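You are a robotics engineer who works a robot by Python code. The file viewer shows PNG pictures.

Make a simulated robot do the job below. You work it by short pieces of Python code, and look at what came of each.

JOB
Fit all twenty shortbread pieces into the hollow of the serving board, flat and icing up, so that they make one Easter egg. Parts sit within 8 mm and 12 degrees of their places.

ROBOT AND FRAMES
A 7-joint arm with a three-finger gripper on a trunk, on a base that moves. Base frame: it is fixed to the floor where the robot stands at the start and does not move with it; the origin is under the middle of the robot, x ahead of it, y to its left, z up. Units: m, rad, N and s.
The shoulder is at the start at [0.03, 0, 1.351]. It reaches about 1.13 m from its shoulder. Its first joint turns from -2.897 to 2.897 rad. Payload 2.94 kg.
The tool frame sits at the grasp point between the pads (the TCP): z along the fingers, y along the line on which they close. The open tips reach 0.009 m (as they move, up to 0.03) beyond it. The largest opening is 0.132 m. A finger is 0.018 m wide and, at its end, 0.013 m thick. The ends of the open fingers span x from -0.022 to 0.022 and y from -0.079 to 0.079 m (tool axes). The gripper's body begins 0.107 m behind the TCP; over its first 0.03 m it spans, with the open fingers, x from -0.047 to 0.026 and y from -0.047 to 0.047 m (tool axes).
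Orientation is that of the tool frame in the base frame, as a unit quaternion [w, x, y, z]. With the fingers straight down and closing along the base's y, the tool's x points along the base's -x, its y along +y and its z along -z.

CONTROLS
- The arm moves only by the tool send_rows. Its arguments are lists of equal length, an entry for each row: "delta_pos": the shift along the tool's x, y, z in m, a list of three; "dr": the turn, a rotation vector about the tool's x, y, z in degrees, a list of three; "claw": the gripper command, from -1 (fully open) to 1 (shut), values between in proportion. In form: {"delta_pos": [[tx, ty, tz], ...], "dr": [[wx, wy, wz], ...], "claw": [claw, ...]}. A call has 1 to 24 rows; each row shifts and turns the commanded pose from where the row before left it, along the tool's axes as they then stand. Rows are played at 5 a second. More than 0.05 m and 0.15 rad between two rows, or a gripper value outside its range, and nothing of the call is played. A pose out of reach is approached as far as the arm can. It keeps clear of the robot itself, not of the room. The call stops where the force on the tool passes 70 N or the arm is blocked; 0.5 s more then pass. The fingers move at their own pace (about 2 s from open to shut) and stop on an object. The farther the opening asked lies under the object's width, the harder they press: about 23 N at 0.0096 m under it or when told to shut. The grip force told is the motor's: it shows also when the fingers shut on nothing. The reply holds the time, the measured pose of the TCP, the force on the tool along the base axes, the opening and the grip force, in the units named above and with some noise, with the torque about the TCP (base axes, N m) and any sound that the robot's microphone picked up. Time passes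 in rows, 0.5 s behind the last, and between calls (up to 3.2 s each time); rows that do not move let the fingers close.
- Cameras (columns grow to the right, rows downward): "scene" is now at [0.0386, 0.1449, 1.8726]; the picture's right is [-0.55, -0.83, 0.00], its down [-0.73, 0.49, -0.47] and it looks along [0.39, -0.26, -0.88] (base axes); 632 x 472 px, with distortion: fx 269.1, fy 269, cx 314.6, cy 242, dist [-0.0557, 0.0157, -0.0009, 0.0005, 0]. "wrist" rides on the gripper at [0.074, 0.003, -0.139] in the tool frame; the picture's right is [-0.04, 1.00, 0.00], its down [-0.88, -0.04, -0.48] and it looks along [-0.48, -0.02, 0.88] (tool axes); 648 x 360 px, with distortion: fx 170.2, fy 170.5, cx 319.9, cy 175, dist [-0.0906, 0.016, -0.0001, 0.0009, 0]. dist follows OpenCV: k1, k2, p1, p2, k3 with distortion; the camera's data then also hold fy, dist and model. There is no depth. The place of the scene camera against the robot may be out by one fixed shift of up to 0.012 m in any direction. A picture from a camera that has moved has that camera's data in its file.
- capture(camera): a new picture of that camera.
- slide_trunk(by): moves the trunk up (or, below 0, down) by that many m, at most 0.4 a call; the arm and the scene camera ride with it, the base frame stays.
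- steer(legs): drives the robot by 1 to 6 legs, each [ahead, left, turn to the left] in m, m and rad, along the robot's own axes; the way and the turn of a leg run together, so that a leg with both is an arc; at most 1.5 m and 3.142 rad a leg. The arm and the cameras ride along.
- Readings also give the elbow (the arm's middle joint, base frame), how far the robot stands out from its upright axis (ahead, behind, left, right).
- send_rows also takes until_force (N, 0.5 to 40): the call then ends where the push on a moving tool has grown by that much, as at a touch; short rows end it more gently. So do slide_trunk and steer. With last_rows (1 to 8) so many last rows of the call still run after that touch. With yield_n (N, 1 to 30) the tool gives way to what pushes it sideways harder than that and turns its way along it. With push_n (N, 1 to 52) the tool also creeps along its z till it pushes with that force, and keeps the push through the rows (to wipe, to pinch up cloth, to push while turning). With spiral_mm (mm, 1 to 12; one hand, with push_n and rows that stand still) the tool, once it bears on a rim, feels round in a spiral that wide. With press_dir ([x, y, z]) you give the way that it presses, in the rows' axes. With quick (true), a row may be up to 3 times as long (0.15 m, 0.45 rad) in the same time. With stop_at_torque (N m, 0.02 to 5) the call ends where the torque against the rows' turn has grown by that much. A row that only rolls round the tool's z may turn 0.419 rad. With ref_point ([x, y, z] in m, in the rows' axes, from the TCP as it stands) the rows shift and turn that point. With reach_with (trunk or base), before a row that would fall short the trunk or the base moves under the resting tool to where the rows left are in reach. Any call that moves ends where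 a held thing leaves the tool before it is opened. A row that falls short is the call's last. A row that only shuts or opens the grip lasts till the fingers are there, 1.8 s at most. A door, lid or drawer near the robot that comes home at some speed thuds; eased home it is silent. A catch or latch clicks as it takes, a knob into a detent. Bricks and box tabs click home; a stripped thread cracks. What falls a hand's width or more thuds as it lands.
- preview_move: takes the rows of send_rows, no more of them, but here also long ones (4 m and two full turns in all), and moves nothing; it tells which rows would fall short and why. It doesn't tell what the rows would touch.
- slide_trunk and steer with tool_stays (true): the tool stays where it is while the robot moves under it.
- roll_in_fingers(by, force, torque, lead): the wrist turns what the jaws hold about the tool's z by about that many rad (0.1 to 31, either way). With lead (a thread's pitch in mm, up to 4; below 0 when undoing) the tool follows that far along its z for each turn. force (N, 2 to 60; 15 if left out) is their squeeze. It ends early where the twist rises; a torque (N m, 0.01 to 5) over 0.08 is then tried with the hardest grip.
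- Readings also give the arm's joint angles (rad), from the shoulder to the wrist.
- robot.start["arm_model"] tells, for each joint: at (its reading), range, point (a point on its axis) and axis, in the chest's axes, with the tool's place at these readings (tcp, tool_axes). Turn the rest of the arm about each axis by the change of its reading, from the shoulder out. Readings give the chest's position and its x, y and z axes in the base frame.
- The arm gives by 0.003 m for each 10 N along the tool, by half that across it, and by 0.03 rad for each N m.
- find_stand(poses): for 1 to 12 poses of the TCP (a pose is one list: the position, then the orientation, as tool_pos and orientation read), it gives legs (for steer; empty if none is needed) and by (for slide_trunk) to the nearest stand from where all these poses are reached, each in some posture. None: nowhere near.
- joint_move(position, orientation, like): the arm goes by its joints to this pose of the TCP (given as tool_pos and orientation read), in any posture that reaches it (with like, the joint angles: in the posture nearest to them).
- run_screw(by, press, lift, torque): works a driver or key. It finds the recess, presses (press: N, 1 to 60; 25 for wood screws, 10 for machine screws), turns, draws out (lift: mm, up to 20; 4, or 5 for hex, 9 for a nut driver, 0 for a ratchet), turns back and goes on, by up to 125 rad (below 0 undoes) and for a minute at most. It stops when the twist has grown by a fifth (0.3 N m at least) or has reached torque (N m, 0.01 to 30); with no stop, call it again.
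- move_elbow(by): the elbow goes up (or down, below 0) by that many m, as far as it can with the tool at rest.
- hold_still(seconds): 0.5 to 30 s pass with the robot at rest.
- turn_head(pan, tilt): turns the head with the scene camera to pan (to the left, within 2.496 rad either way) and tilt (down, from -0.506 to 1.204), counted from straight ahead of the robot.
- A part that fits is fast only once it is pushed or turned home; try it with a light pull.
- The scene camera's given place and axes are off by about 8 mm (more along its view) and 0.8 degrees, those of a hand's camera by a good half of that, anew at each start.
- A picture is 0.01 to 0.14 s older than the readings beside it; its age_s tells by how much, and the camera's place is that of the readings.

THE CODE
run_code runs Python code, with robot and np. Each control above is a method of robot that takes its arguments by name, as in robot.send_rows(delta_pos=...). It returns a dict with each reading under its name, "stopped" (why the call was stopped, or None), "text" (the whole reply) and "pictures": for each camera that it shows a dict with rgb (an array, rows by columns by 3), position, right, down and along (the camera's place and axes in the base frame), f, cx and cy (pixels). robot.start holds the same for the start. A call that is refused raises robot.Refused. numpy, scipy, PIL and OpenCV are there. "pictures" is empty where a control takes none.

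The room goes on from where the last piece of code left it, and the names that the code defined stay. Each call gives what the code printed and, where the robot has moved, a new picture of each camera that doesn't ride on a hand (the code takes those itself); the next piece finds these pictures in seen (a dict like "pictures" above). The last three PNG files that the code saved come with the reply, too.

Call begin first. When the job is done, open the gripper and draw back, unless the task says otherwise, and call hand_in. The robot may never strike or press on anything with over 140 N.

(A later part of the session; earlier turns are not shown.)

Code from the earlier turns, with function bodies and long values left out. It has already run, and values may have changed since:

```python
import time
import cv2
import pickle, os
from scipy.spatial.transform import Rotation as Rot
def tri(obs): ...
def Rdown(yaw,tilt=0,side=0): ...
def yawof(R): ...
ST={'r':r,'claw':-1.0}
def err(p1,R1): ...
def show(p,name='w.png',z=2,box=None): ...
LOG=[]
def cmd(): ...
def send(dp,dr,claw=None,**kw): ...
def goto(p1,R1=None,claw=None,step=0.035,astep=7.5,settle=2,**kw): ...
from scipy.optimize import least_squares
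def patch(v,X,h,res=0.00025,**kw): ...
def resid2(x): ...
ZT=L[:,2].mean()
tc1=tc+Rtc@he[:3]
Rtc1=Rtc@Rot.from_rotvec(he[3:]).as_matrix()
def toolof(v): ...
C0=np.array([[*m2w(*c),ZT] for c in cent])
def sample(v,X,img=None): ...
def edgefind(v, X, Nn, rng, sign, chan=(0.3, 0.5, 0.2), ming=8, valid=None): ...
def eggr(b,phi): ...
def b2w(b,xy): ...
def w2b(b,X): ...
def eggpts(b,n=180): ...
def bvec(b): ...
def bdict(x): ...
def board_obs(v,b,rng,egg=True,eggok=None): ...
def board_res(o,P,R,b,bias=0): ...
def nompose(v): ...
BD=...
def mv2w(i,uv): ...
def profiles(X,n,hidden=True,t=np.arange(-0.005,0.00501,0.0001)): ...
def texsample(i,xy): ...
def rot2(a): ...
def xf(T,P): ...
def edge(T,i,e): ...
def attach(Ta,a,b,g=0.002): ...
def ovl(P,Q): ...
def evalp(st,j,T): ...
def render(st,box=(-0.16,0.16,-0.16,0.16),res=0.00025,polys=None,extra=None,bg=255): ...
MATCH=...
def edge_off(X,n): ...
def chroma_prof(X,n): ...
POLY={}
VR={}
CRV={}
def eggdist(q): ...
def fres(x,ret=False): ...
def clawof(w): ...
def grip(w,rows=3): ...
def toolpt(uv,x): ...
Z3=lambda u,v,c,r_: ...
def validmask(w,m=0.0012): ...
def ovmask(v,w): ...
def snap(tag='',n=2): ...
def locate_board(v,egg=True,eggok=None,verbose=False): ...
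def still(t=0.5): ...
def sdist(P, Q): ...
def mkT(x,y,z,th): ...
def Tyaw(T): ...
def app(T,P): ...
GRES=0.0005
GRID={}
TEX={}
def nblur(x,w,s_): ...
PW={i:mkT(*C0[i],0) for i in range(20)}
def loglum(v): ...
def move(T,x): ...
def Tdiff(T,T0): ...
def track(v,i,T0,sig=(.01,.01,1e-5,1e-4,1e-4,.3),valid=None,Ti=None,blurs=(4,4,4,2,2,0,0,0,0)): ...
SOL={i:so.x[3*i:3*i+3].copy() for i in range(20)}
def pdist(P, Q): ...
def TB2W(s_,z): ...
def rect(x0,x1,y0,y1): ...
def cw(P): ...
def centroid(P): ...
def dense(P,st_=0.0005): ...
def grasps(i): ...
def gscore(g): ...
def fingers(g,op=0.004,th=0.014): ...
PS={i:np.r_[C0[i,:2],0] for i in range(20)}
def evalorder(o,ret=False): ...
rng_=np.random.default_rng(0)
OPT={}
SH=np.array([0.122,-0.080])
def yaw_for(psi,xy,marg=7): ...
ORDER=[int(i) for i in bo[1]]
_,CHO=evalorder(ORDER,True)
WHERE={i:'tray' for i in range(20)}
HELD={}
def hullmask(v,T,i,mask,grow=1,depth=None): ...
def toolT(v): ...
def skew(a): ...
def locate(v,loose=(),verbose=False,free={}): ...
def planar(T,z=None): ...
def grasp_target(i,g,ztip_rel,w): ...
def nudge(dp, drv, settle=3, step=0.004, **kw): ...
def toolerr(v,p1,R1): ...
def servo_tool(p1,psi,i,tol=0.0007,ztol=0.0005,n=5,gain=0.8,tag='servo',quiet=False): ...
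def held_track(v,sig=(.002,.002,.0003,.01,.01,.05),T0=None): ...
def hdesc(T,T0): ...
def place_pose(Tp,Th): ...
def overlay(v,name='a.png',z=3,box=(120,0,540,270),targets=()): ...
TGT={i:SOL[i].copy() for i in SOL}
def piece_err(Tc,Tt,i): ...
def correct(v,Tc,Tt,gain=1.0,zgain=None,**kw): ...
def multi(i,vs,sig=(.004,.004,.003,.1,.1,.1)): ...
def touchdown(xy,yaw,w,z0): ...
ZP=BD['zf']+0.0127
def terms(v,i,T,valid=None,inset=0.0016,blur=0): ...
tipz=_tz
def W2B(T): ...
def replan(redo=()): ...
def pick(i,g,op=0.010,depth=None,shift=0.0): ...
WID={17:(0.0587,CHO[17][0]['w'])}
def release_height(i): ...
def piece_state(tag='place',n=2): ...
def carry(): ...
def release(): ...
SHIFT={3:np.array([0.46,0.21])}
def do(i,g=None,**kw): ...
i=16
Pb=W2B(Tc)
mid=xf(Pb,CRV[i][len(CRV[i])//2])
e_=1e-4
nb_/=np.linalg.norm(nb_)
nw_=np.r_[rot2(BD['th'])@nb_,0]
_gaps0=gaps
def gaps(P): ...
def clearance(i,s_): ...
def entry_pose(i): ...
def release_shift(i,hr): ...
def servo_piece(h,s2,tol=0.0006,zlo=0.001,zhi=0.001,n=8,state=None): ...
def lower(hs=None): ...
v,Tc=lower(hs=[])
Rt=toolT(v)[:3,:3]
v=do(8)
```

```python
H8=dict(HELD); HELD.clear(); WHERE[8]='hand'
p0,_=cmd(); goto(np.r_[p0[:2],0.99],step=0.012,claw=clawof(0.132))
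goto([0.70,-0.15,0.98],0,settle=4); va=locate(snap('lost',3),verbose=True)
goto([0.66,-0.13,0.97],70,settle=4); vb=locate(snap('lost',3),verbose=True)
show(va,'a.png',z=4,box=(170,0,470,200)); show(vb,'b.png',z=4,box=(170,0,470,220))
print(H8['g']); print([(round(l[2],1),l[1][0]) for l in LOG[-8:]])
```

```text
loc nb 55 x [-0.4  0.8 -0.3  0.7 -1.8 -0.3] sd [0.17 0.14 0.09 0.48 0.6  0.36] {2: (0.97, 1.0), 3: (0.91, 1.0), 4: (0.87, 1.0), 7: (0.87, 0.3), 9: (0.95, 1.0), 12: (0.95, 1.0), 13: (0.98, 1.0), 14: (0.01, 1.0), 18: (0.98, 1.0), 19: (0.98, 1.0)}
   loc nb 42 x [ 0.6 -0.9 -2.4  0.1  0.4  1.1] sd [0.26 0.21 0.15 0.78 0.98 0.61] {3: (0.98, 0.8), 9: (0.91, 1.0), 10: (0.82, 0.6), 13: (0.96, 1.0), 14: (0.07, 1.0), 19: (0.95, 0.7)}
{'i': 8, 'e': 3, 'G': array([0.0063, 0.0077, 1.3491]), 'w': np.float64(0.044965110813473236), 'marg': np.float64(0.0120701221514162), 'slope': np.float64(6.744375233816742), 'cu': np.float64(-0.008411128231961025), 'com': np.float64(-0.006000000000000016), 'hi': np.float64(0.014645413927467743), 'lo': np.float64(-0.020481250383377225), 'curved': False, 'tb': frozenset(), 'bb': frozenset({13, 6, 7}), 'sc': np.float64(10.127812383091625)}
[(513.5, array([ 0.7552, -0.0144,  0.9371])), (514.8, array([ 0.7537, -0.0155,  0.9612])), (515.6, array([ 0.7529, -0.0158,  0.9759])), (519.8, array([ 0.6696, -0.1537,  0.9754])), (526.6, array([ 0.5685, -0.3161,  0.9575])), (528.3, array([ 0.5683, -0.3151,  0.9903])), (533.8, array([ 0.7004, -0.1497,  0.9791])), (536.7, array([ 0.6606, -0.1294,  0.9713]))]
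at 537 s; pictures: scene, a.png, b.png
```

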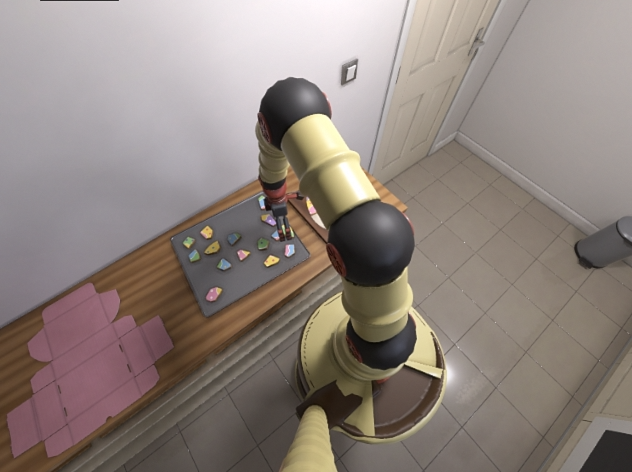

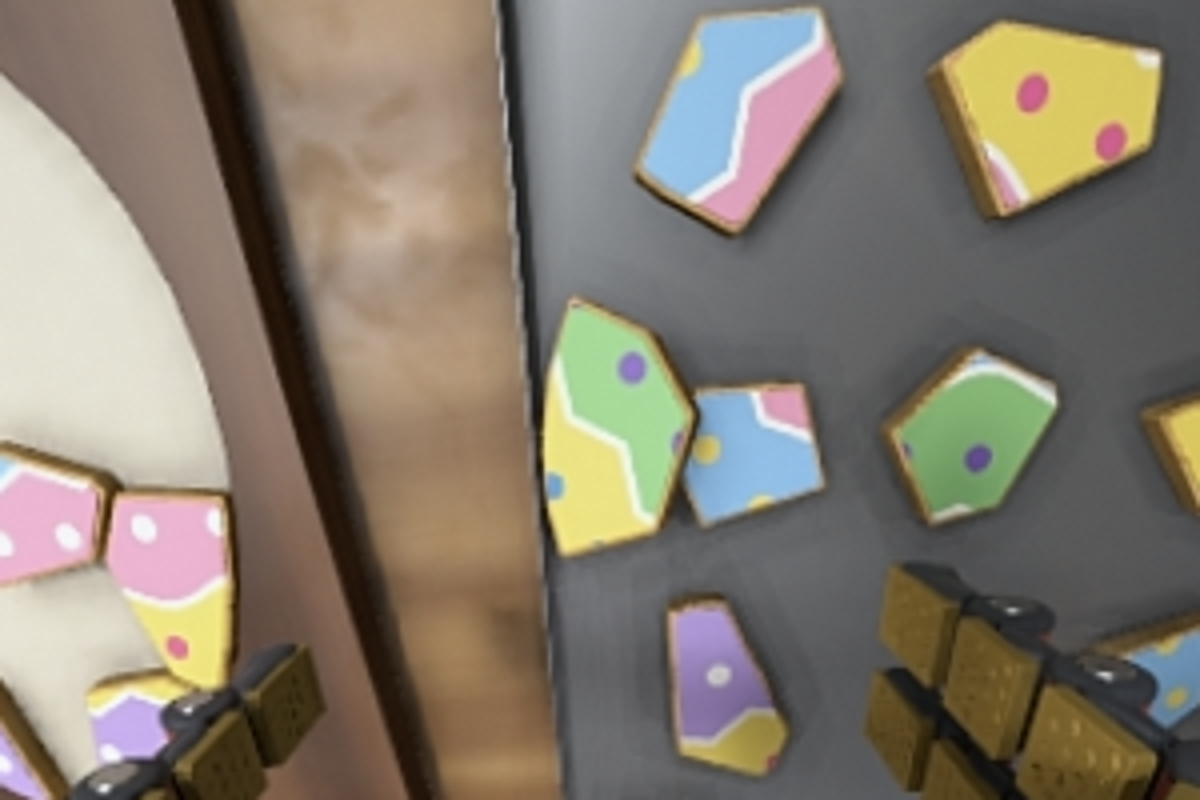

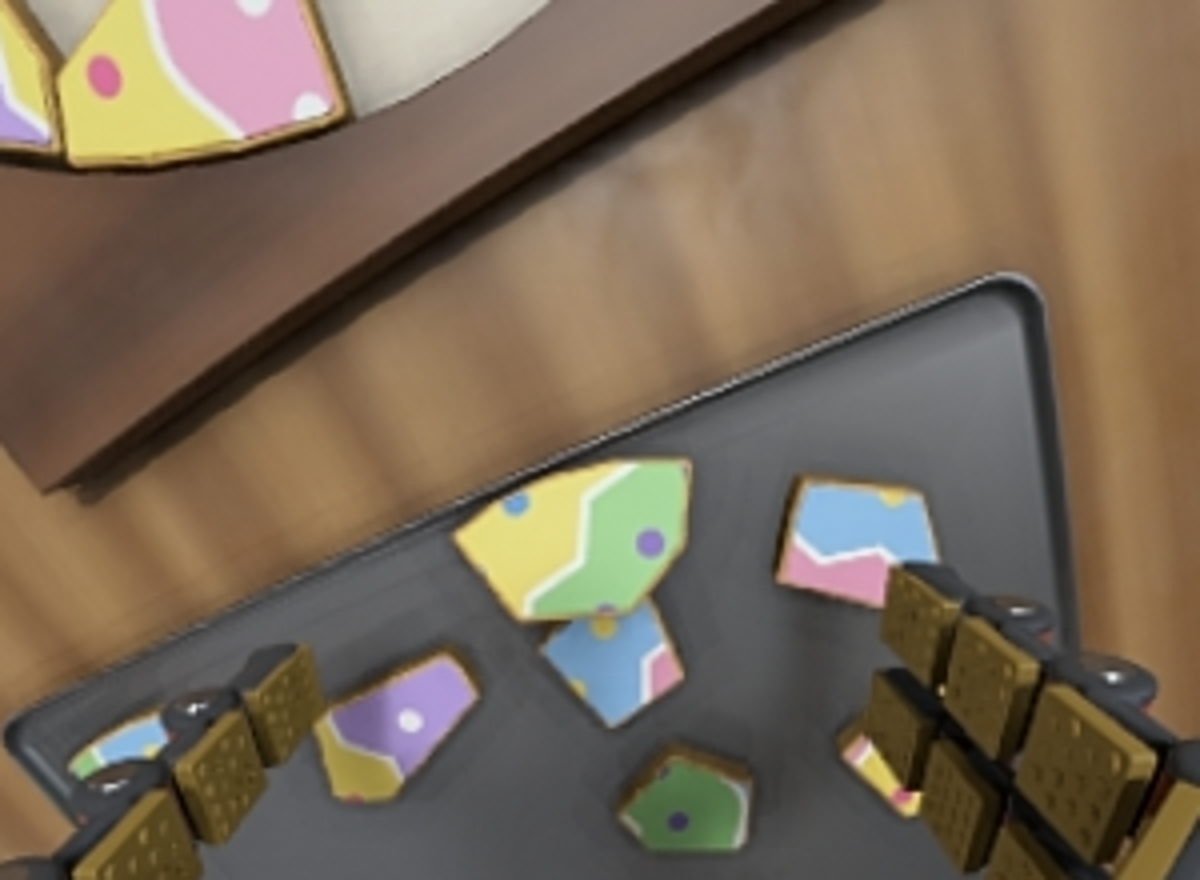

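```python
A_=lambda u,v_:(170+(u+.5)/4-.5,(v_+.5)/4-.5)
pts=[((631,368),(650,543)),((553,486),(515,504)),((570,421),(589,501)),((622,442),(581,562)),((560,555),(454,538)),((573,296),(690,461))]
loc8=mv2w(8,[(1472,603),(1327,511),(1414,532),(1388,597),(1240,526),(1543,520)])-C0[8,:2]
X8=np.array([tri([(va,A_(*a)),(vb,A_(*b))])[0] for a,b in pts]); print(X8)
L3=np.c_[loc8,np.zeros(6)]; R8,_=Rot.align_vectors(X8-X8.mean(0),L3-L3.mean(0)); T8=np.eye(4); T8[:3,:3]=R8.as_matrix(); T8[:3,3]=X8.mean(0)-T8[:3,:3]@L3.mean(0)
PW[8]=T8; T8,sd,nc=multi(8,[va,vb]); PW[8]=T8; print(T8,nc,'tilt',np.degrees(np.arccos(T8[2,2]))); print(app(T8,VR[8]))
def search(v,i,c,z,rad=0.02,angs=np.radians(np.arange(-180,180,4.)),valid=None):
    res=0.001; h=rad+0.045; X=np.r_[c,z]; im=patch(v,X,h,res).astype(np.float32); m=patch(v,X,h,res,img=v['valid'] if valid is None else valid,interp=cv2.INTER_LINEAR)>250
    f=lambda a:a/(a.sum(-1,keepdims=True)+1e-3)
    im=f(im); im[~m]=1/3; n=90; xs=0.045-(np.arange(n)+.5)*res; Q=np.stack(np.meshgrid(xs,xs,indexing='ij'),-1); q0=GRID[i][0][0,0]; best=(1e9,)
    for a in angs:
        q=Q@rot2(a); u=((q-q0)/GRES).astype(np.float32); t=cv2.remap(TEX[i]['rgb'],u[...,1],u[...,0],cv2.INTER_LINEAR); mk=(cv2.remap(GRID[i][1].astype(np.float32),u[...,1],u[...,0],cv2.INTER_LINEAR)>0.001).astype(np.float32)
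        cc=cv2.matchTemplate(im,f(t).astype(np.float32),cv2.TM_SQDIFF,mask=np.dstack([mk]*3))/mk.sum(); mn,_,loc,_=cv2.minMaxLoc(cc)
        if mn<best[0]: best=(mn,mkT(X[0]+h-(loc[1]+n/2)*res,X[1]+h-(loc[0]+n/2)*res,z,a))
    return best
m_=va['valid'].copy(); hullmask(va,T8,8,m_,1); sc,T14=search(va,14,PW[14][:2,3],ZT,valid=m_); o=track(va,14,T14,valid=m_); print(sc,hdesc(o[0],PW[14]),o[1:3]); PW[14]=planar(o[0],ZT)
print(app(PW[14],VR[14])); print(app(PW[13],VR[13])[:,1].min())
```

```text
[[ 0.64   -0.1352  0.9072]
 [ 0.6733 -0.1604  0.8998]
 [ 0.6527 -0.1535  0.9057]
 [ 0.6603 -0.1386  0.9095]
 [ 0.6938 -0.1595  0.9051]
 [ 0.6203 -0.1508  0.8961]]
[[-0.1065  0.9918 -0.0706  0.6577]
 [-0.9318 -0.1243 -0.3411 -0.1378]
 [-0.347   0.0294  0.9374  0.9061]
 [ 0.      0.      0.      1.    ]] [0.96, 0.97] tilt 20.382237943364927
[[ 0.6953 -0.1598  0.9009]
 [ 0.6201 -0.1519  0.8982]
 [ 0.6306 -0.1303  0.9068]
 [ 0.653  -0.1183  0.9129]
 [ 0.6858 -0.1296  0.9112]]
0.0009706207783892751 dxyz [ 0.37  3.57 -0.  ] rot [ 0.    0.   -0.13] (0.9554455280303955, np.float64(0.8579599618684461))
[[ 0.6777 -0.0745  0.898 ]
 [ 0.6895 -0.113   0.898 ]
 [ 0.6637 -0.1246  0.898 ]
 [ 0.6475 -0.1158  0.898 ]
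 [ 0.6465 -0.0831  0.898 ]]
-0.05450770704863174
at 537 s; pictures: none, as the robot has not moved
```

```python
WHERE[8]='hand'   # keep it out of the landmark set while it leans
def drag(i,at,yaw,d,dth=0,force=2.5,w=0.006,ztop=None):
    ztop=(PW[i][2,3] if ztop is None else ztop)-0.0007
    p0,_=cmd(); goto(np.r_[p0[:2],max(p0[2],0.965)],step=0.012,settle=0); goto(np.r_[at,0.965],yaw,claw=clawof(w),settle=4); p1=np.r_[at,ztop+tipz(w)+0.002]; goto(p1+[0,0,0.004],yaw,step=0.008,settle=3)
    v,dp,dr_=servo_tool(p1,yaw,None,tol=0.0012,ztol=0.001,quiet=True)
    r=send([[0,0,0]]*6,[[0,0,0]]*6,push_n=force); ST['cp']=ST['cp']*[1,1,0]+[0,0,r['tool_pos'][2]]; print('  pressed',r['contact_force'],r['tool_pos'])
    n=max(2,int(np.linalg.norm(d)/0.002)); R0=cmd()[1]
    r=send([(R0.T@np.r_[d,0]/n).tolist()]*n+[[0,0,0]]*2,[[0,0,-dth/n]]*n+[[0,0,0]]*2,push_n=force); ST['cp']=ST['cp']*[1,1,0]+[0,0,r['tool_pos'][2]]; print('  dragged',r['contact_force'],r['tool_pos'])
    nudge(np.array([0,0,0.012]),np.zeros(3),step=0.004,settle=0); r=nudge(np.array([0,0,0.02]),np.zeros(3),step=0.01,claw=clawof(0.12),settle=8); print('  offset of reading',err(*cmd())[0])
WHERE[14]='hand'
drag(14,np.array([0.664,-0.092]),0,np.array([0,0.013]))
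goto([0.70,-0.12,0.965],0,settle=4); va=locate(snap('lost',3),verbose=True); show(va,'a.png',z=4,box=(170,0,470,200))
```

```text
pressed [-0.1, -0.2, 2.8] [0.6651, -0.0923, 0.9248]
  dragged [0.3, -0.5, 3.7] [0.6649, -0.0792, 0.924]
  offset of reading [ 1.9619  1.2695 -2.    ]
   loc nb 37 x [-0.7 -0.6 -0.1  0.9 -1.  -0.8] sd [0.16 0.15 0.09 0.61 0.62 0.39] {3: (0.85, 1.0), 4: (0.88, 1.0), 9: (0.95, 1.0), 12: (0.96, 1.0), 13: (0.98, 1.0), 18: (0.99, 1.0), 19: (0.99, 0.9)}
at 551 s; pictures: scene, a.png
```

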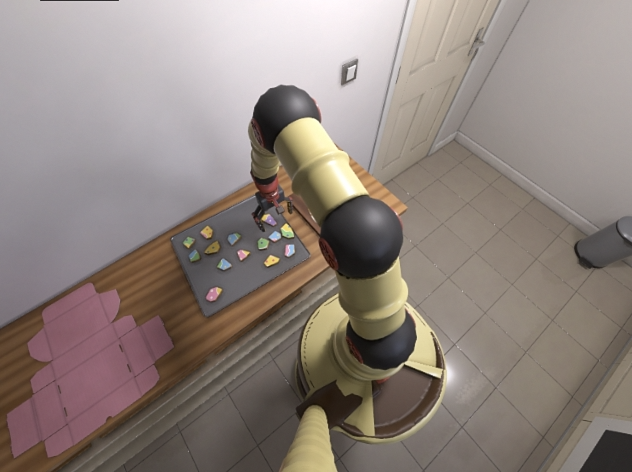

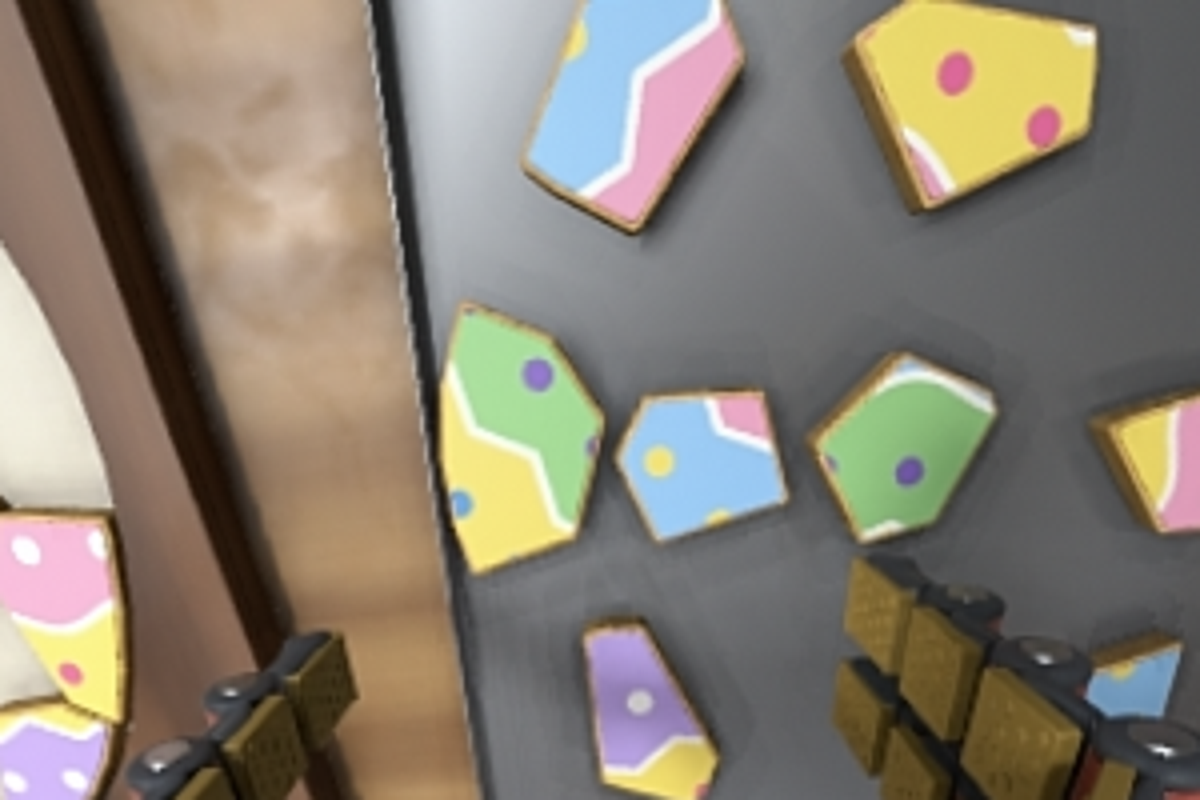

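```python
def refind(v,i,c,z=None,rad=0.02):
    z=z or PW[i][2,3]; sc,T=search(v,i,c,z,rad); o=track(v,i,T); print('  refind',i,'%.4f'%sc,o[0][:2,3],round(np.degrees(Tyaw(o[0])),1),'ncc %.2f'%o[1]); PW[i]=planar(o[0],z); return o[1]
refind(va,14,PW[14][:2,3]+[0,0.013],ZT); refind(va,8,PW[8][:2,3],ZT); WHERE[8]=WHERE[14]='tray'
def pathclear(i,pts):
    P=app(PW[i],POLY[i])[:,:2]; m=1
    for a,b in zip(pts[:-1],pts[1:]):
        for s_ in np.linspace(0.1,1,12):
            for j in range(20):
                if j!=i and WHERE[j]=='tray': m=min(m,pdist(P+np.array(a)*(1-s_)+np.array(b)*s_,app(PW[j],POLY[j])[:,:2]))
    return m
best=max(((pathclear(14,[(0,0),(dx,dy),(0.083,0.058)]),dx,dy) for dx in (0.02,0.03,0.04) for dy in (0,0.005,0.01,0.015))); print(best)
def drag(i,at,yaw,ds,dth=0,force=2.5,w=0.006,ztop=None,step=0.003):
    ztop=(PW[i][2,3] if ztop is None else ztop)-0.0007
    p0,_=cmd(); goto(np.r_[p0[:2],max(p0[2],0.965)],step=0.012,settle=0); goto(np.r_[at,0.965],yaw,claw=clawof(w),settle=4); p1=np.r_[at,ztop+tipz(w)+0.002]; goto(p1+[0,0,0.004],yaw,step=0.008,settle=3)
    v,dp,dr_=servo_tool(p1,yaw,None,tol=0.0012,ztol=0.001,quiet=True); z0=cmd()[0][2]-ST['r']['tool_pos'][2]
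    r=send([[0,0,0]]*6,[[0,0,0]]*6,push_n=force); print('  pressed',r['contact_force'],r['tool_pos'])
    for d in ds:
        n=max(2,int(np.linalg.norm(d)/step)); R0=cmd()[1]
        r=send([(R0.T@np.r_[d,0]/n).tolist()]*n+[[0,0,0]],[[0,0,-dth/n]]*n+[[0,0,0]],push_n=force); print('  dragged',r['contact_force'],r['tool_pos'])
    nudge(np.array([0,0,0.012]),np.zeros(3),step=0.004,settle=0); r=nudge(np.array([0,0,0.02]),np.zeros(3),step=0.01,claw=clawof(0.12),settle=8)
    e=err(*cmd())[0]; ST['cp']=ST['cp']+e/1000
if best[0]>0.001:
    c=app(PW[14],centroid(POLY[14]))[:2]; WHERE[14]='hand'
    drag(14,c,0,[np.array(best[1:]),np.array([0.083,0.058])-best[1:]])
    goto([0.77,-0.05,0.965],0,settle=4); va=locate(snap('lost',3)); refind(va,14,PW[14][:2,3]+[0.083,0.058],ZT); WHERE[14]='tray'
    print(pathclear(8,[(0,0),(0.005,0.038)]))
    c=app(PW[8],centroid(POLY[8]))[:2]; WHERE[8]='hand'
    drag(8,c,0,[np.array([0.005,0.036])])
    goto([0.72,-0.08,0.965],0,settle=4); va=locate(snap('lost',3),verbose=True); refind(va,8,PW[8][:2,3]+[0.005,0.036],ZT); WHERE[8]='tray'
    show(va,'a.png',z=3,box=(120,0,540,270))
```

```text
refind 14 0.0001 [ 0.6616 -0.0867] 0.0 ncc 0.97
  refind 8 0.0003 [ 0.6574 -0.1344] -95.5 ncc 0.96
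(np.float64(0.008280172077966132), 0.04, 0.015)
  pressed [-0.5, -1.1, 4.3] [0.6654, -0.0875, 0.9239]
  dragged [-1.4, -0.1, 2.6] [0.7054, -0.0712, 0.9253]
  dragged [-1.1, -0.9, 4.1] [0.751, -0.0308, 0.9238]
  refind 14 0.0002 [ 0.7441 -0.0313] 0.1 ncc 0.96
0.016253977110028513
  pressed [-0.3, 0.2, 4.5] [0.6597, -0.1403, 0.9233]
  dragged [0.5, -0.4, 2.1] [0.6637, -0.1047, 0.9248]
   loc nb 26 x [-1.2 -0.   0.   1.4  0.  -0.4] sd [0.17 0.13 0.09 0.53 0.7  0.35] {4: (0.9, 1.0), 9: (0.91, 1.0), 11: (0.94, 1.0), 12: (0.96, 1.0), 13: (0.99, 1.0), 14: (0.92, 1.0), 18: (0.99, 0.4), 19: (0.97, 0.5)}
  refind 8 0.0002 [ 0.6622 -0.0989] -96.0 ncc 0.96
at 583 s; pictures: scene, a.png
```

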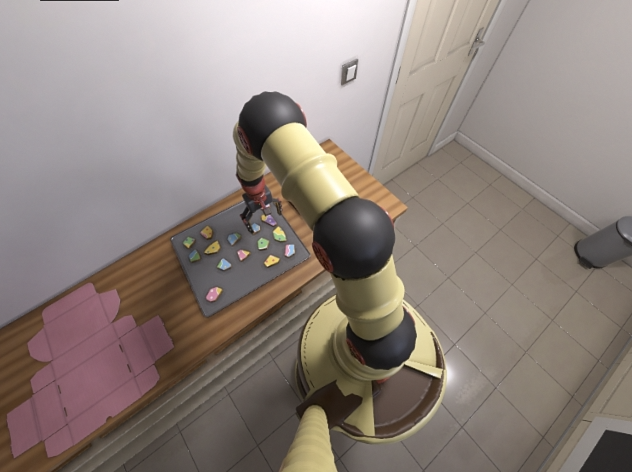

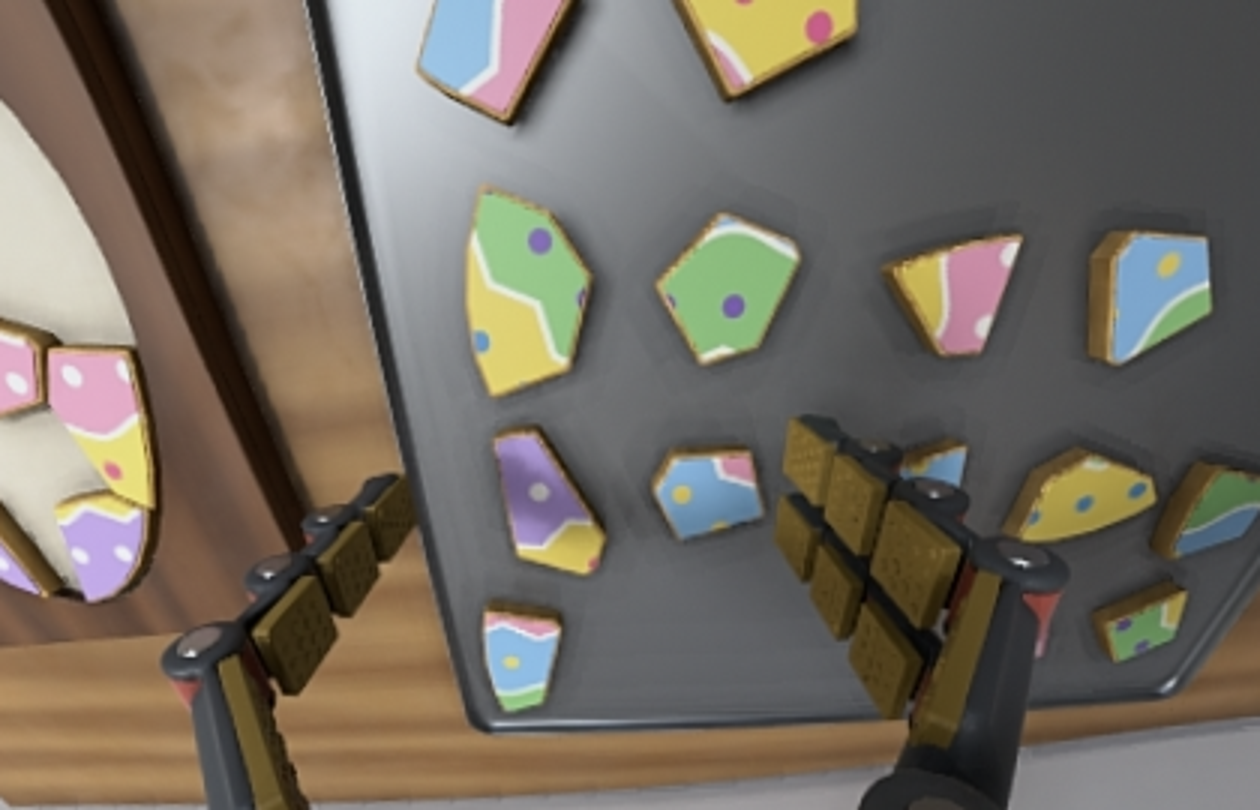

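```python
def gscore(g): return min(g['marg'],0.012)*1000-1.5*g['slope']-0.35*abs(g['com'])*1000-0.8*max(0,abs(g['cu'])*1000-4)*(1 if not g.get('flat') else 0)+0.3*min(min(g['hi'],-g['lo']),0.012)*1000-0.08*max(0,g['w']*1000-45)
ALLG={i:grasps(i) for i in range(20)}
def options(i,rim=True):
    out={}; Pt=np.r_[PW[i][:2,3],Tyaw(PW[i])]
    for g in ALLG[i]:
        g['sc']=gscore(g)
        if g['sc']<3: continue
        Ft=[xf(Pt,F) for F in fingers(g,0.005)]; Fb=[xf(TGT[i],F) for F in fingers(g,0.003,0.0145)]; allp=np.concatenate(Ft)
        if rim and (allp[:,1].max()>0.286 or allp[:,1].min()<-0.163 or allp[:,0].max()>0.895 or allp[:,0].min()<0.513): continue
        if yaw_for(np.degrees(g['G'][2]+Pt[2]),Pt[:2],5) is None or yaw_for(np.degrees(g['G'][2]+TGT[i][2]+BD['th']),b2w(BD,xf(TGT[i],g['G'][:2])),4) is None: continue
        g['tb']=frozenset(j for j in range(20) if j!=i and WHERE[j]=='tray' and np.linalg.norm(PW[i][:2,3]-PW[j][:2,3])<0.13 and min(pdist(F,app(PW[j],POLY[j])[:,:2]) for F in Ft)<0.001)
        g['bb']=frozenset(j for j in range(20) if j!=i and np.linalg.norm(SOL[i][:2]-SOL[j][:2])<0.11 and min(pdist(F,xf(W2B(PW[j]) if WHERE[j]=='board' else TGT[j],POLY[j])) for F in Fb)<0.0016)
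        k=(g['tb'],g['bb'])
        if k not in out or out[k]['sc']<g['sc']: out[k]=g
    return list(out.values())
def evalorder(o,ret=False):
    done={j for j in range(20) if WHERE[j]=='board'}; tot=0; ch={}
    for i in o:
        bs=-50;bg=None
        for g in OPT[i]:
            if not g['tb']<=done: continue
            s_=g['sc']+(3 if not(g['bb']&done) else -0.4*abs(g['com'])*1e3)
            if s_>bs: bs,bg=s_,g
        tot+=bs; ch[i]=(bg,bg is not None and not(bg['bb']&done)); done.add(i)
    return (tot,ch) if ret else tot
def plan_order(reps=5):
    global ORDER,CHO
    rem=[i for i in range(20) if WHERE[i]=='tray']; n=len(rem); bo=None
    for rep in range(reps):
        o=list(rng_.permutation(rem)); sc=evalorder(o)
        for it in range(8000):
            o2=o[:]; a=o2.pop(rng_.integers(n)); o2.insert(rng_.integers(n),a); s2=evalorder(o2)
            if s2>sc or rng_.random()<np.exp((s2-sc)/(1.5*(1-it/8000)+0.02)): o,sc=o2,s2
        if bo is None or sc>bo[0]: bo=(sc,o)
    ORDER=[int(i) for i in bo[1]]; _,CHO=evalorder(ORDER,True)
    for i in ORDER:
        g,dr_=CHO[i]
        if g is None: print(i,'NONE'); continue
        print(i,'direct' if dr_ else 'DROP',g['e'],'c' if g['curved'] else '',round(g['sc'],1),'w%.0f m%.0f s%.0f c%.0f cu%.0f'%(g['w']*1e3,g['marg']*1e3,g['slope'],g['com']*1e3,g['cu']*1e3),set(g['tb']),set(g['bb']))
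OPT={i:options(i,rim=i!=4) for i in range(20) if WHERE[i]=='tray'}; print({i:len(o) for i,o in OPT.items()}); plan_order()
```

```text
{0: 7, 1: 7, 4: 2, 5: 6, 6: 2, 7: 8, 8: 0, 9: 1, 11: 7, 12: 4, 13: 12, 14: 5, 15: 5, 18: 4, 19: 9}
8 NONE
7 direct 3  15.6 w43 m19 s0 c-0 cu3 set() {4, 13, 14}
1 DROP 2  13.9 w51 m11 s0 c-0 cu1 set() {10, 9, 2, 3}
11 direct 4  14.8 w49 m13 s0 c-0 cu-3 set() {0, 19, 5, 13, 14, 15}
6 direct 0 c 12.0 w43 m9 s0 c1 cu0 set() {0, 13}
12 direct 1  15.4 w45 m18 s0 c-0 cu4 set() {18, 19, 15}
14 DROP 2  9.3 w51 m7 s0 c-0 cu2 set() {2, 19, 7, 11, 13, 15}
4 DROP 2  12.9 w74 m17 s0 c-0 cu-4 set() {8, 2, 3}
13 DROP 1  15.2 w50 m16 s0 c-0 cu-1 set() {0, 6, 7, 8, 11, 14}
15 DROP 3  12.5 w42 m15 s0 c3 cu-7 set() {2, 18, 12, 14}
5 DROP 3  15.6 w39 m14 s0 c-0 cu-3 set() {0, 17, 11, 19}
18 DROP 1  15.2 w50 m12 s0 c-0 cu-4 set() {16, 12, 15}
0 DROP 0  11.6 w36 m12 s2 c-0 cu6 set() {17, 11, 13, 6}
9 DROP 3  12.3 w42 m12 s0 c-9 cu4 set() {16, 1, 10, 18}
19 DROP 2  12.2 w50 m10 s0 c-0 cu0 {8} {11, 12, 5, 15}
at 583 s; pictures: none, as the robot has not moved
```

```python
_loc0=locate
def locate(v,loose=(),verbose=False,free=None):
    free=dict(free or {}); P,R=nompose(v); onb=(P-R@Rtc1.T@tc1)[1]<-0.22
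    for j in range(20):
        if onb and WHERE[j]=='tray' or (not onb and WHERE[j]=='board'): free.setdefault(j,(.002,.002,1e-4,1e-3,1e-3,.02))
    return _loc0(v,loose,verbose,free)
SURV=[([0.62,-0.36,0.965],0),([0.76,-0.355,0.965],0),([0.66,-0.30,0.965],80),([0.64,-0.42,0.965],-90),([0.62,-0.36,0.965],-175)]
def survey(views=SURV,update=True):
    vs=[]; onb=[j for j in range(20) if WHERE[j]=='board']; p0,_=cmd(); goto(np.r_[p0[:2],max(p0[2],0.965)],step=0.012,settle=0)
    for T_,y in views:
        goto(T_,y,claw=-1,settle=6); v=locate(snap('survey',3),loose=onb); vs.append(v)
    print('  camera corrections',np.mean([v['x'][:3] for v in vs],0)*1e3)
    for j in onb:
        T,sd,nc=multi(j,vs,sig=(.004,.004,1e-4,1e-3,1e-3,.1)); T3,sd3,_=multi(j,vs)
        sp=[Tdiff(v['Ts'][j],T)[:2]*1e3 for v in vs if j in v['Ts'] and v['info'][j][1]>0.7]
        print('  %2d change %.1f  spread %.2f  vs layout %s %.1f deg | dz %.1f tilt %.1f'%(j,piece_err(T,PW[j],j)[0]*1e3,np.sqrt(np.mean(np.square(sp))) if sp else -1,((xf(W2B(T),centroid(POLY[j]))-xf(SOL[j],centroid(POLY[j])))*1e3).round(1),(np.degrees(W2B(T)[2]-SOL[j][2])+180)%360-180,(T3[2,3]-ZP)*1e3,np.degrees(np.arccos(min(1,T3[2,2])))),nc)
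        if update: PW[j]=planar(T,ZP)
    return vs
vs=survey()
print({j:(Tdiff(v['Ts'][j],PW[j])[:2]*1e3).round(1) for v in vs[:2] for j in v['Ts'] if WHERE[j]=='tray'})
replan()
for g in sorted(ALLG[8],key=lambda g:-gscore(g))[:40:8]: print(g['e'],round(gscore(g),1),'w%.0f m%.0f s%.0f c%.0f cu%.0f'%(g['w']*1e3,g['marg']*1e3,g['slope'],g['com']*1e3,g['cu']*1e3),np.degrees(g['G'][2]+Tyaw(PW[8])),np.degrees(g['G'][2]+TGT[8][2]+BD['th']))
g=CHO[4][0]; print(np.degrees(g['G'][2]),[xf(PS[4],F).round(4) for F in fingers(g,0.005)])
```

```text
camera corrections [0.0961 0.6491 0.1928]
   2 change 0.5  spread 0.18  vs layout [ 0.4 -0.8] 1.0 deg | dz -0.0 tilt 0.6 [0.93, 0.95, 0.97, 0.96, 0.97]
   3 change 0.3  spread 0.15  vs layout [-0.7  1.1] 0.4 deg | dz 0.2 tilt 0.5 [0.94, 0.96, 0.96, 0.95, 0.97]
  10 change 0.2  spread 0.23  vs layout [-1.2  1.3] 1.6 deg | dz 0.2 tilt 0.8 [0.65, 0.9, 0.82, 0.93, 0.89]
  16 change 1.0  spread 0.19  vs layout [1.2 1.3] 1.2 deg | dz -0.4 tilt 1.4 [0.84, 0.95, 0.97, 0.95, 0.97]
  17 change 0.2  spread 0.14  vs layout [ 0.8 -0.7] -0.1 deg | dz -0.6 tilt 1.5 [0.92, 0.91, 0.8, 0.91]
{}
  tightest [((10, 3), 0.8), ((10, 1), 0.9), ((1, 2), 0.9), ((10, 9), 0.9), ((15, 2), 0.9), ((10, 3), 1.1)]
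0 8.3 w46 m9 s0 c-10 cu1 -192.85790150248417 -321.33256674601057
0 6.3 w46 m6 s0 c-6 cu4 -190.85790150248414 -319.33256674601057
0 5.5 w46 m5 s0 c-5 cu5 -189.85790150248414 -318.33256674601057
4 4.2 w70 m6 s0 c-4 cu-5 -73.3134035664038 -201.7880688099302
3 1.6 w46 m6 s3 c-0 cu-8 -18.745480289157364 -147.22014553268374
77.17865620660113 [array([[ 0.8077, -0.144 ],
       [ 0.7891, -0.1398],
       [ 0.7994, -0.0949],
       [ 0.8179, -0.0992]]), array([[ 0.9011, -0.1519],
       [ 0.8826, -0.1477],
       [ 0.887 , -0.1282],
       [ 0.9056, -0.1324]])]
at 603 s; pictures: scene
```

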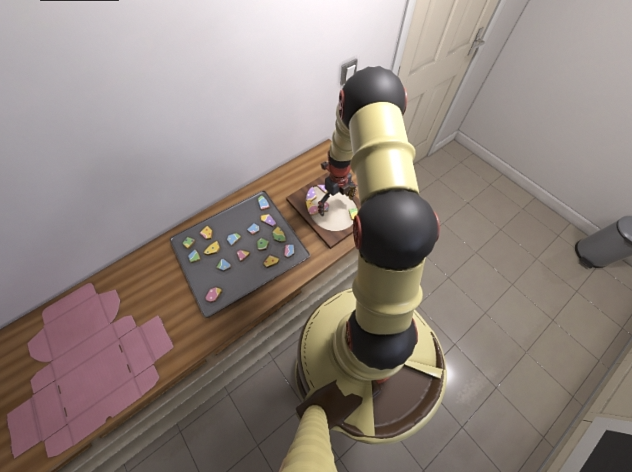

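```python
def shift_board(d):
    BD['c']=BD['c']+d
    for j in range(20):
        if WHERE[j]=='board': PW[j]=PW[j].copy(); PW[j][:2,3]+=d
shift_board(np.array([0.0002,-0.0007]))
def pnudge(dp,dyaw,force):
    R0=cmd()[1]; n=max(1,int(np.ceil(np.linalg.norm(dp)/0.002)),int(np.ceil(abs(dyaw)/0.04)))
    return send([(R0.T@np.r_[dp[:2],0]/n).tolist()]*n+[[0,0,0]]*2,[np.degrees(R0.T@np.array([0,0,dyaw/n])).tolist()]*n+[[0,0,0]]*2,push_n=force)
def press_spot(i,side):
    # place for the fingertips on piece i, clear of the other pieces
    best=None; c=app(PW[i],centroid(POLY[i]))[:2]; Pi=app(PW[i],POLY[i])[:,:2]; w=0.03 if side else 0.006
    oth=[app(PW[j],POLY[j])[:,:2] for j in range(20) if j!=i and WHERE[j]==WHERE[i] and np.linalg.norm(PW[j][:2,3]-c)<0.09]
    for yaw in range(-120,121,15):
        G=rot2(np.radians(yaw)); Fs=[rect(-.009,.009,-.0065,.0065)] if side else [rect(-.022,.022,.003,.016),rect(-.009,.009,-.016,-.003)]
        Fs=[cw(F@G.T+c) for F in Fs]; m=min([pdist(F,P) for F in Fs for P in oth]+[0.006])
        ins=np.mean([np.mean(sdist(Pi,dense(F,0.002))>0) for F in Fs]); sc=m*1000+3*ins-abs(yaw)*0.005
        if best is None or sc>best[0]: best=(sc,m,yaw)
    return c,best[2],best[1]
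def adjust(i,Tt,force=2.5,side=None,tol=0.0004):
    c,yaw,m=press_spot(i,False)
    if side is None: side=m<0.002
    if side: c,yaw,m=press_spot(i,True)
    w=0.03 if side else 0.006; o=(yaw,0,6) if side else (yaw,0,0); R1=Rdown(*o)
    tip=np.array([0,-(w/2+0.0065),tipz(w)]) if side else np.array([0,0,tipz(w)])
    if side and (R1@tip)[2]>(R1@(tip*[1,-1,1]))[2]: o=(yaw,0,-6); R1=Rdown(*o)
    p1=np.r_[c,PW[i][2,3]-0.0007+0.003]-R1@tip; print('  adjust',i,'side',side,'yaw',yaw,'margin %.1f'%(m*1e3),'move',hdesc(Tt,PW[i]))
    p0,_=cmd(); goto(np.r_[p0[:2],max(p0[2],0.965)],step=0.012,settle=0); goto(np.r_[p1[:2],0.965],o,claw=clawof(w),settle=4); goto(p1+[0,0,0.004],o,step=0.008,settle=3)
    for k in range(3):
        v=locate(snap('adj',1)); dp,dr_=toolerr(v,p1,R1)
        if np.linalg.norm(dp)<0.0012: break
        nudge(dp*0.85,dr_*0.8)
    r=send([[0,0,0]]*7,[[0,0,0]]*7,push_n=force); F=r['contact_force']; old=WHERE[i]; P0=PW[i].copy()
    v=locate(snap('adj',2),loose=[i]); Tl0=toolT(v); log=[]
    if i in v['Ts'] and v['info'][i][0]>0.8 and v['info'][i][1]>0.5 and piece_err(v['Ts'][i],P0,i)[0]<0.0012: P0=planar(move(P0,Tdiff(v['Ts'][i],P0)*0.5),P0[2,3])
    tip0=app(Tl0,tip)[:2]; y0=yawof(Tl0[:3,:3])
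    for k in range(8):
        Tl=toolT(v); dy=np.radians((yawof(Tl[:3,:3])-y0+180)%360-180); tp=app(Tl,tip)[:2]
        Tc=mkT(*(tp+rot2(dy)@(P0[:2,3]-tip0)),P0[2,3],Tyaw(P0)+dy); PW[i]=Tc; e=piece_err(Tc,Tt,i)[0]; log.append('%.1f'%(e*1e3))
        if e<tol*(1+.1*k) or k==7: break
        d=Tdiff(Tt@np.linalg.inv(Tc)@Tl,Tl); pnudge(d[:3]*0.75,d[5]*0.75,force); v=locate(snap('adj',2),loose=[i])
    nudge(np.array([0,0,0.010]),np.zeros(3),step=0.004,settle=0); r=nudge(np.array([0,0,0.015]),np.zeros(3),step=0.01,claw=clawof(0.11),settle=7); ST['cp']=ST['cp']+err(*cmd())[0]/1000
    v=locate(snap('adj',3),loose=[j for j in range(20) if WHERE[j]==old])
    if i in v['Ts'] and v['info'][i][0]>0.7: PW[i]=planar(v['Ts'][i],P0[2,3])
    print('   F',F,' '.join(log),'-> left',hdesc(Tt,PW[i]),'ncc %.2f'%v['info'].get(i,(0,))[0]); return v
replan(redo=[2,10])
for j in (2,10): v=adjust(j,TB2W(TGT[j],ZP))
replan(); overlay(v,targets=[2,10,3,16,1])
```

```text
tightest [((10, -1), 1.0), ((10, 9), 1.0), ((3, -1), 1.1), ((4, -1), 1.2), ((6, -1), 1.3), ((5, 11), 1.3)]
  adjust 2 side False yaw -45 margin 6.0 move dxyz [-0.68  1.07  0.  ] rot [ 0.    0.   -0.37]
   F [-1.2, 2.5, 5.5] 1.4 1.2 0.2 -> left dxyz [ 1.03 -0.34  0.  ] rot [ 0.    0.   -0.39] ncc 0.95
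  adjust 10 side False yaw -45 margin 6.0 move dxyz [ 1.25 -0.09  0.  ] rot [ 0.    0.   -0.28]
   F [-0.3, -0.2, 4.4] 1.4 1.5 0.7 0.5 -> left dxyz [-1.62 -0.54  0.  ] rot [ 0.    0.   -0.02] ncc 0.90
  tightest [((10, -1), -0.2), ((10, -1), -0.0), ((10, -1), -0.0), ((4, -1), 1.1), ((3, -1), 1.1), ((4, -1), 1.2)]
at 630 s; pictures: scene, a.png
```

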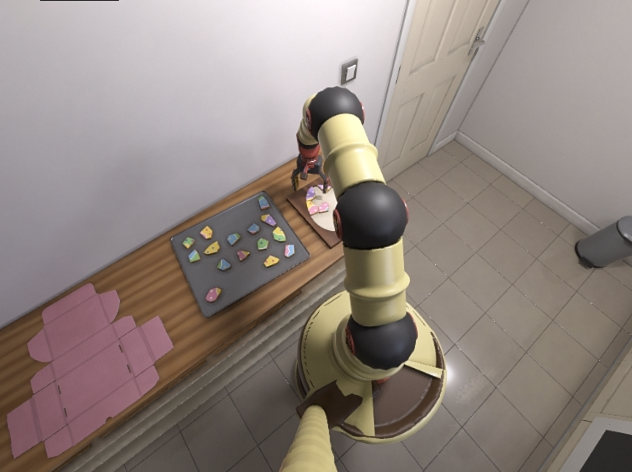

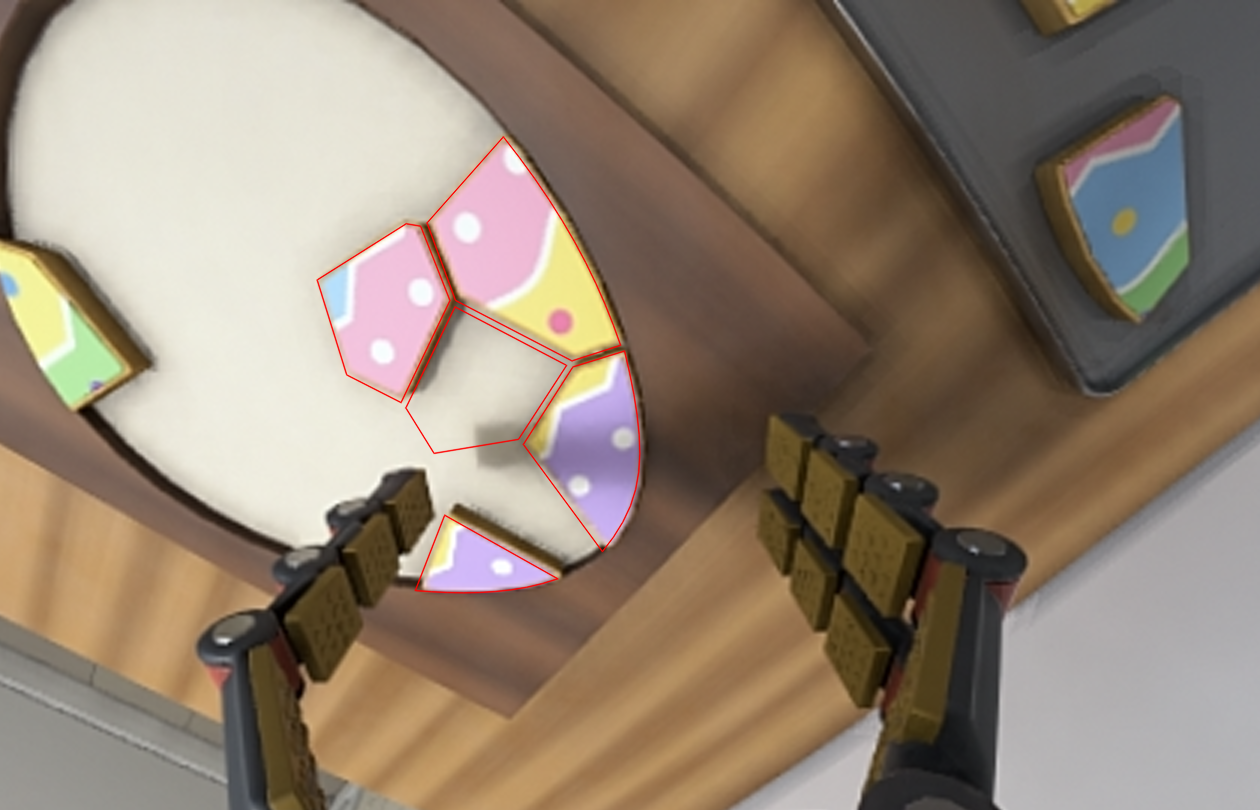

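```python
c=app(PW[8],centroid(POLY[8]))[:2]; WHERE[8]='hand'
drag(8,c,0,[np.array([-0.001,-0.004])],dth=-16,step=0.0007); ST['yaw']=-16
va=locate(snap('chk',3)); refind(va,8,PW[8][:2,3],ZT); WHERE[8]='tray'
OPT[8]=options(8); print([(g['e'],round(g['sc'],1),round(g['com']*1e3),set(g['tb']),set(g['bb'])) for g in OPT[8]])
DEPTH=0.0062
def j1of(xy): return -np.degrees(np.arctan2(xy[1]-SH[1],xy[0]-SH[0]))
def checkhold(msg):
    r=ST['r']
    if r['stopped']: raise RuntimeError(r['stopped'])
    v=snap('hold',2); o=held_track(v,sig=(.003,.003,.0001,.002,.002,.08)); d=Tdiff(o[0],HELD['T0'])
    print('  %s w %.1f force %.1f'%(msg,r['grip_width']*1e3,r['gripper_force']),hdesc(o[0],HELD['T0']),'ncc %.2f'%o[1])
    if o[1]<0.6 or np.linalg.norm(d[:2])>0.0008 or abs(d[5])>0.025 or r['gripper_force']<4: raise RuntimeError('hold is not firm')
def carry():
    i=HELD['i']; replan(); pt,psi,Rt=place_pose(TB2W(TGT[i],ZP+0.026),HELD['T']); p0,_=cmd()
    y1=psi+j1of(pt)-j1of(p0); goto(p0,y1,astep=5,settle=3); checkhold('turned')
    zc=ZP+0.026+HELD['T'][2,3]
    goto(np.r_[p0[:2],zc],step=0.008,settle=0)
    r=goto(pt,psi,step=0.018,astep=5,settle=5); checkhold('carried')
def pick(i,g,op=0.010,depth=None,shift=0.0):
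    depth=depth or DEPTH; wo=g['w']+op; p0,_=cmd()
    if p0[2]<0.965: goto(np.r_[p0[:2],0.97],step=0.012,settle=0)
    pt,psi=grasp_target(i,g,0.02,wo); goto(np.r_[pt[:2],0.972],psi,claw=clawof(wo),settle=0); goto(pt,psi,step=0.01,settle=4)
    v=locate(snap('pre',2),loose=[i])
    if i not in v['Ts'] or v['info'][i][0]<0.7: raise RuntimeError('piece not found %s'%v['info'])
    print('  found',hdesc(v['Ts'][i],PW[i]),'ncc %.2f'%v['info'][i][0]); PW[i]=planar(v['Ts'][i],PW[i][2,3])
    p1,psi=grasp_target(i,g,0.003,wo); sh=Rdown(psi)[:,1]*shift; p1=p1+sh; dp,dr_=toolerr(v,p1,Rdown(psi)); nudge(dp,dr_,step=0.006)
    v,dp,dr_=servo_tool(p1,psi,i,tol=0.001,ztol=0.0012,quiet=True)
    p2,psi=grasp_target(i,g,-depth,g['w']); p2=p2+sh; dp,dr_=toolerr(v,p2,Rdown(psi)); r=nudge(dp,dr_*0.5,step=0.003,until_force=5)
    if r['stopped']: raise RuntimeError('touch on the way down')
    v,dp,dr_=servo_tool(p2,psi,i,tol=0.001,ztol=0.00045,n=8,gain=0.7,quiet=True); print('  at grasp',(dp*1e3).round(2),np.degrees(dr_).round(2),'sdz %.2f'%(v['sd'][2]*1e3),ST['r']['contact_force'])
    if op>0.0075: grip(g['w']+0.003,2)
    grip(g['w']-0.0035,3); r=still(0.6)
    if r['gripper_force']<5: grip(min(g['w']-0.0068,r['grip_width']-0.0045),3); r=still(0.6)
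    v=locate(snap('closed',2),loose=[i]); Th=np.linalg.inv(toolT(v))@v['Ts'][i]
    print('  closed w %.1f (plan %.1f) force %.1f'%(r['grip_width']*1e3,g['w']*1e3,r['gripper_force']),hdesc(v['Ts'][i],PW[i]),'ncc %.2f'%v['info'][i][0],'depth %.2f'%((tipz(r['grip_width'])-Th[2,3])*1e3))
    if r['gripper_force']<4 or abs(r['grip_width']-g['w'])>0.004: raise RuntimeError('bad grasp')
    HELD.update(i=i,T=Th,T0=Th.copy(),g=g,w=r['grip_width'],src=WHERE[i]); WHERE[i]='hand'; WID[i]=(r['grip_width'],g['w'])
    nudge(np.array([0,0,0.004]),np.zeros(3),step=0.002,settle=0); still(4); checkhold('just lifted')
    nudge(np.array([0,0,0.016]),np.zeros(3),step=0.004,settle=1)
gs=[g for g in OPT[8] if not g['tb']]
if gs:
    g=max(gs,key=lambda g:g['sc']); v=do(8,g); overlay(v,'a.png',targets=[8])
```

```text
pressed [0.5, 0.6, 2.6] [0.6643, -0.1055, 0.9236]
  dragged [-0.8, 0.5, 1.3] [0.6636, -0.1099, 0.9228]
  refind 8 0.0001 [ 0.6612 -0.1008] -99.7 ncc 0.95
[(0, np.float64(8.3), -10, set(), {13, 7})]
PIECE 8
  found dxyz [ 0.06 -0.03 -0.  ] rot [-0.   -0.   -0.06] ncc 0.89
  at grasp [ 0.25  0.63 -0.1 ] [ 0.05 -0.04 -0.05] sdz 0.11 [0.9, -0.4, -0.5]
  closed w 46.6 (plan 45.9) force 7.8 dxyz [-0.33  0.89 -0.  ] rot [-0.   -0.   -0.36] ncc 0.80 depth 6.78
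  just lifted w 46.6 force 7.8 dxyz [ 0.01 -0.    0.  ] rot [-0.    0.   -0.02] ncc 0.80
  tightest [((10, -1), -0.2), ((10, -1), -0.0), ((10, -1), -0.0), ((4, -1), 1.1), ((3, -1), 1.1), ((4, -1), 1.2)]
  turned w 46.6 force 7.4 dxyz [ 0.1  -0.05 -0.01] rot [-0.01 -0.   -0.05] ncc 0.96
  carried w 46.6 force 8.3 dxyz [ 0.12 -0.05 -0.02] rot [-0.01 -0.02 -0.06] ncc 0.95
  release at 3.1 blockers [] neighbours [] clearance 1.2, at entry 3.3, at release 1.2
   h10.5 ok 1.6/0.3 0.2/-0.6 F [-0.8 -0.2  0.2] ncc 0.95 in hand dxyz [ 0.13 -0.05 -0.02] rot [-0.   -0.02 -0.07]
   h6.8 ok 0.7/-0.0 0.7/-0.1 0.7/0.2 F [-0.3  0.1 -0.8] ncc 0.95 in hand dxyz [ 0.13 -0.05 -0.02] rot [-0.   -0.03 -0.06]
   h3.1 ok 0.3/-0.1 F [-0.3 -0.4  0.2] ncc 0.94 in hand dxyz [ 0.13 -0.05 -0.02] rot [-0.   -0.02 -0.11]
   h3.1 ok 0.8/0.1 0.8/0.3 0.8/0.3 0.7/0.5 0.8/-0.3 0.8/-0.3 0.6/-0.0 F [ 0.8 -0.6  0. ] ncc 0.95 in hand dxyz [ 0.14 -0.04 -0.02] rot [-0.01 -0.02 -0.04]
  centre in hand [-0.41 -0.9  22.12]
  released F [0.3, -0.3, 0.1] moved dxyz [0.79 0.04 0.  ] rot [0.   0.   0.31] ncc 0.97 | off target 1.04 mm
  others {3: 0.6, 17: 0.3}
  shift in tool axes [-0.66 -0.45] wall 103 s
at 690 s; pictures: scene, a.png
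```

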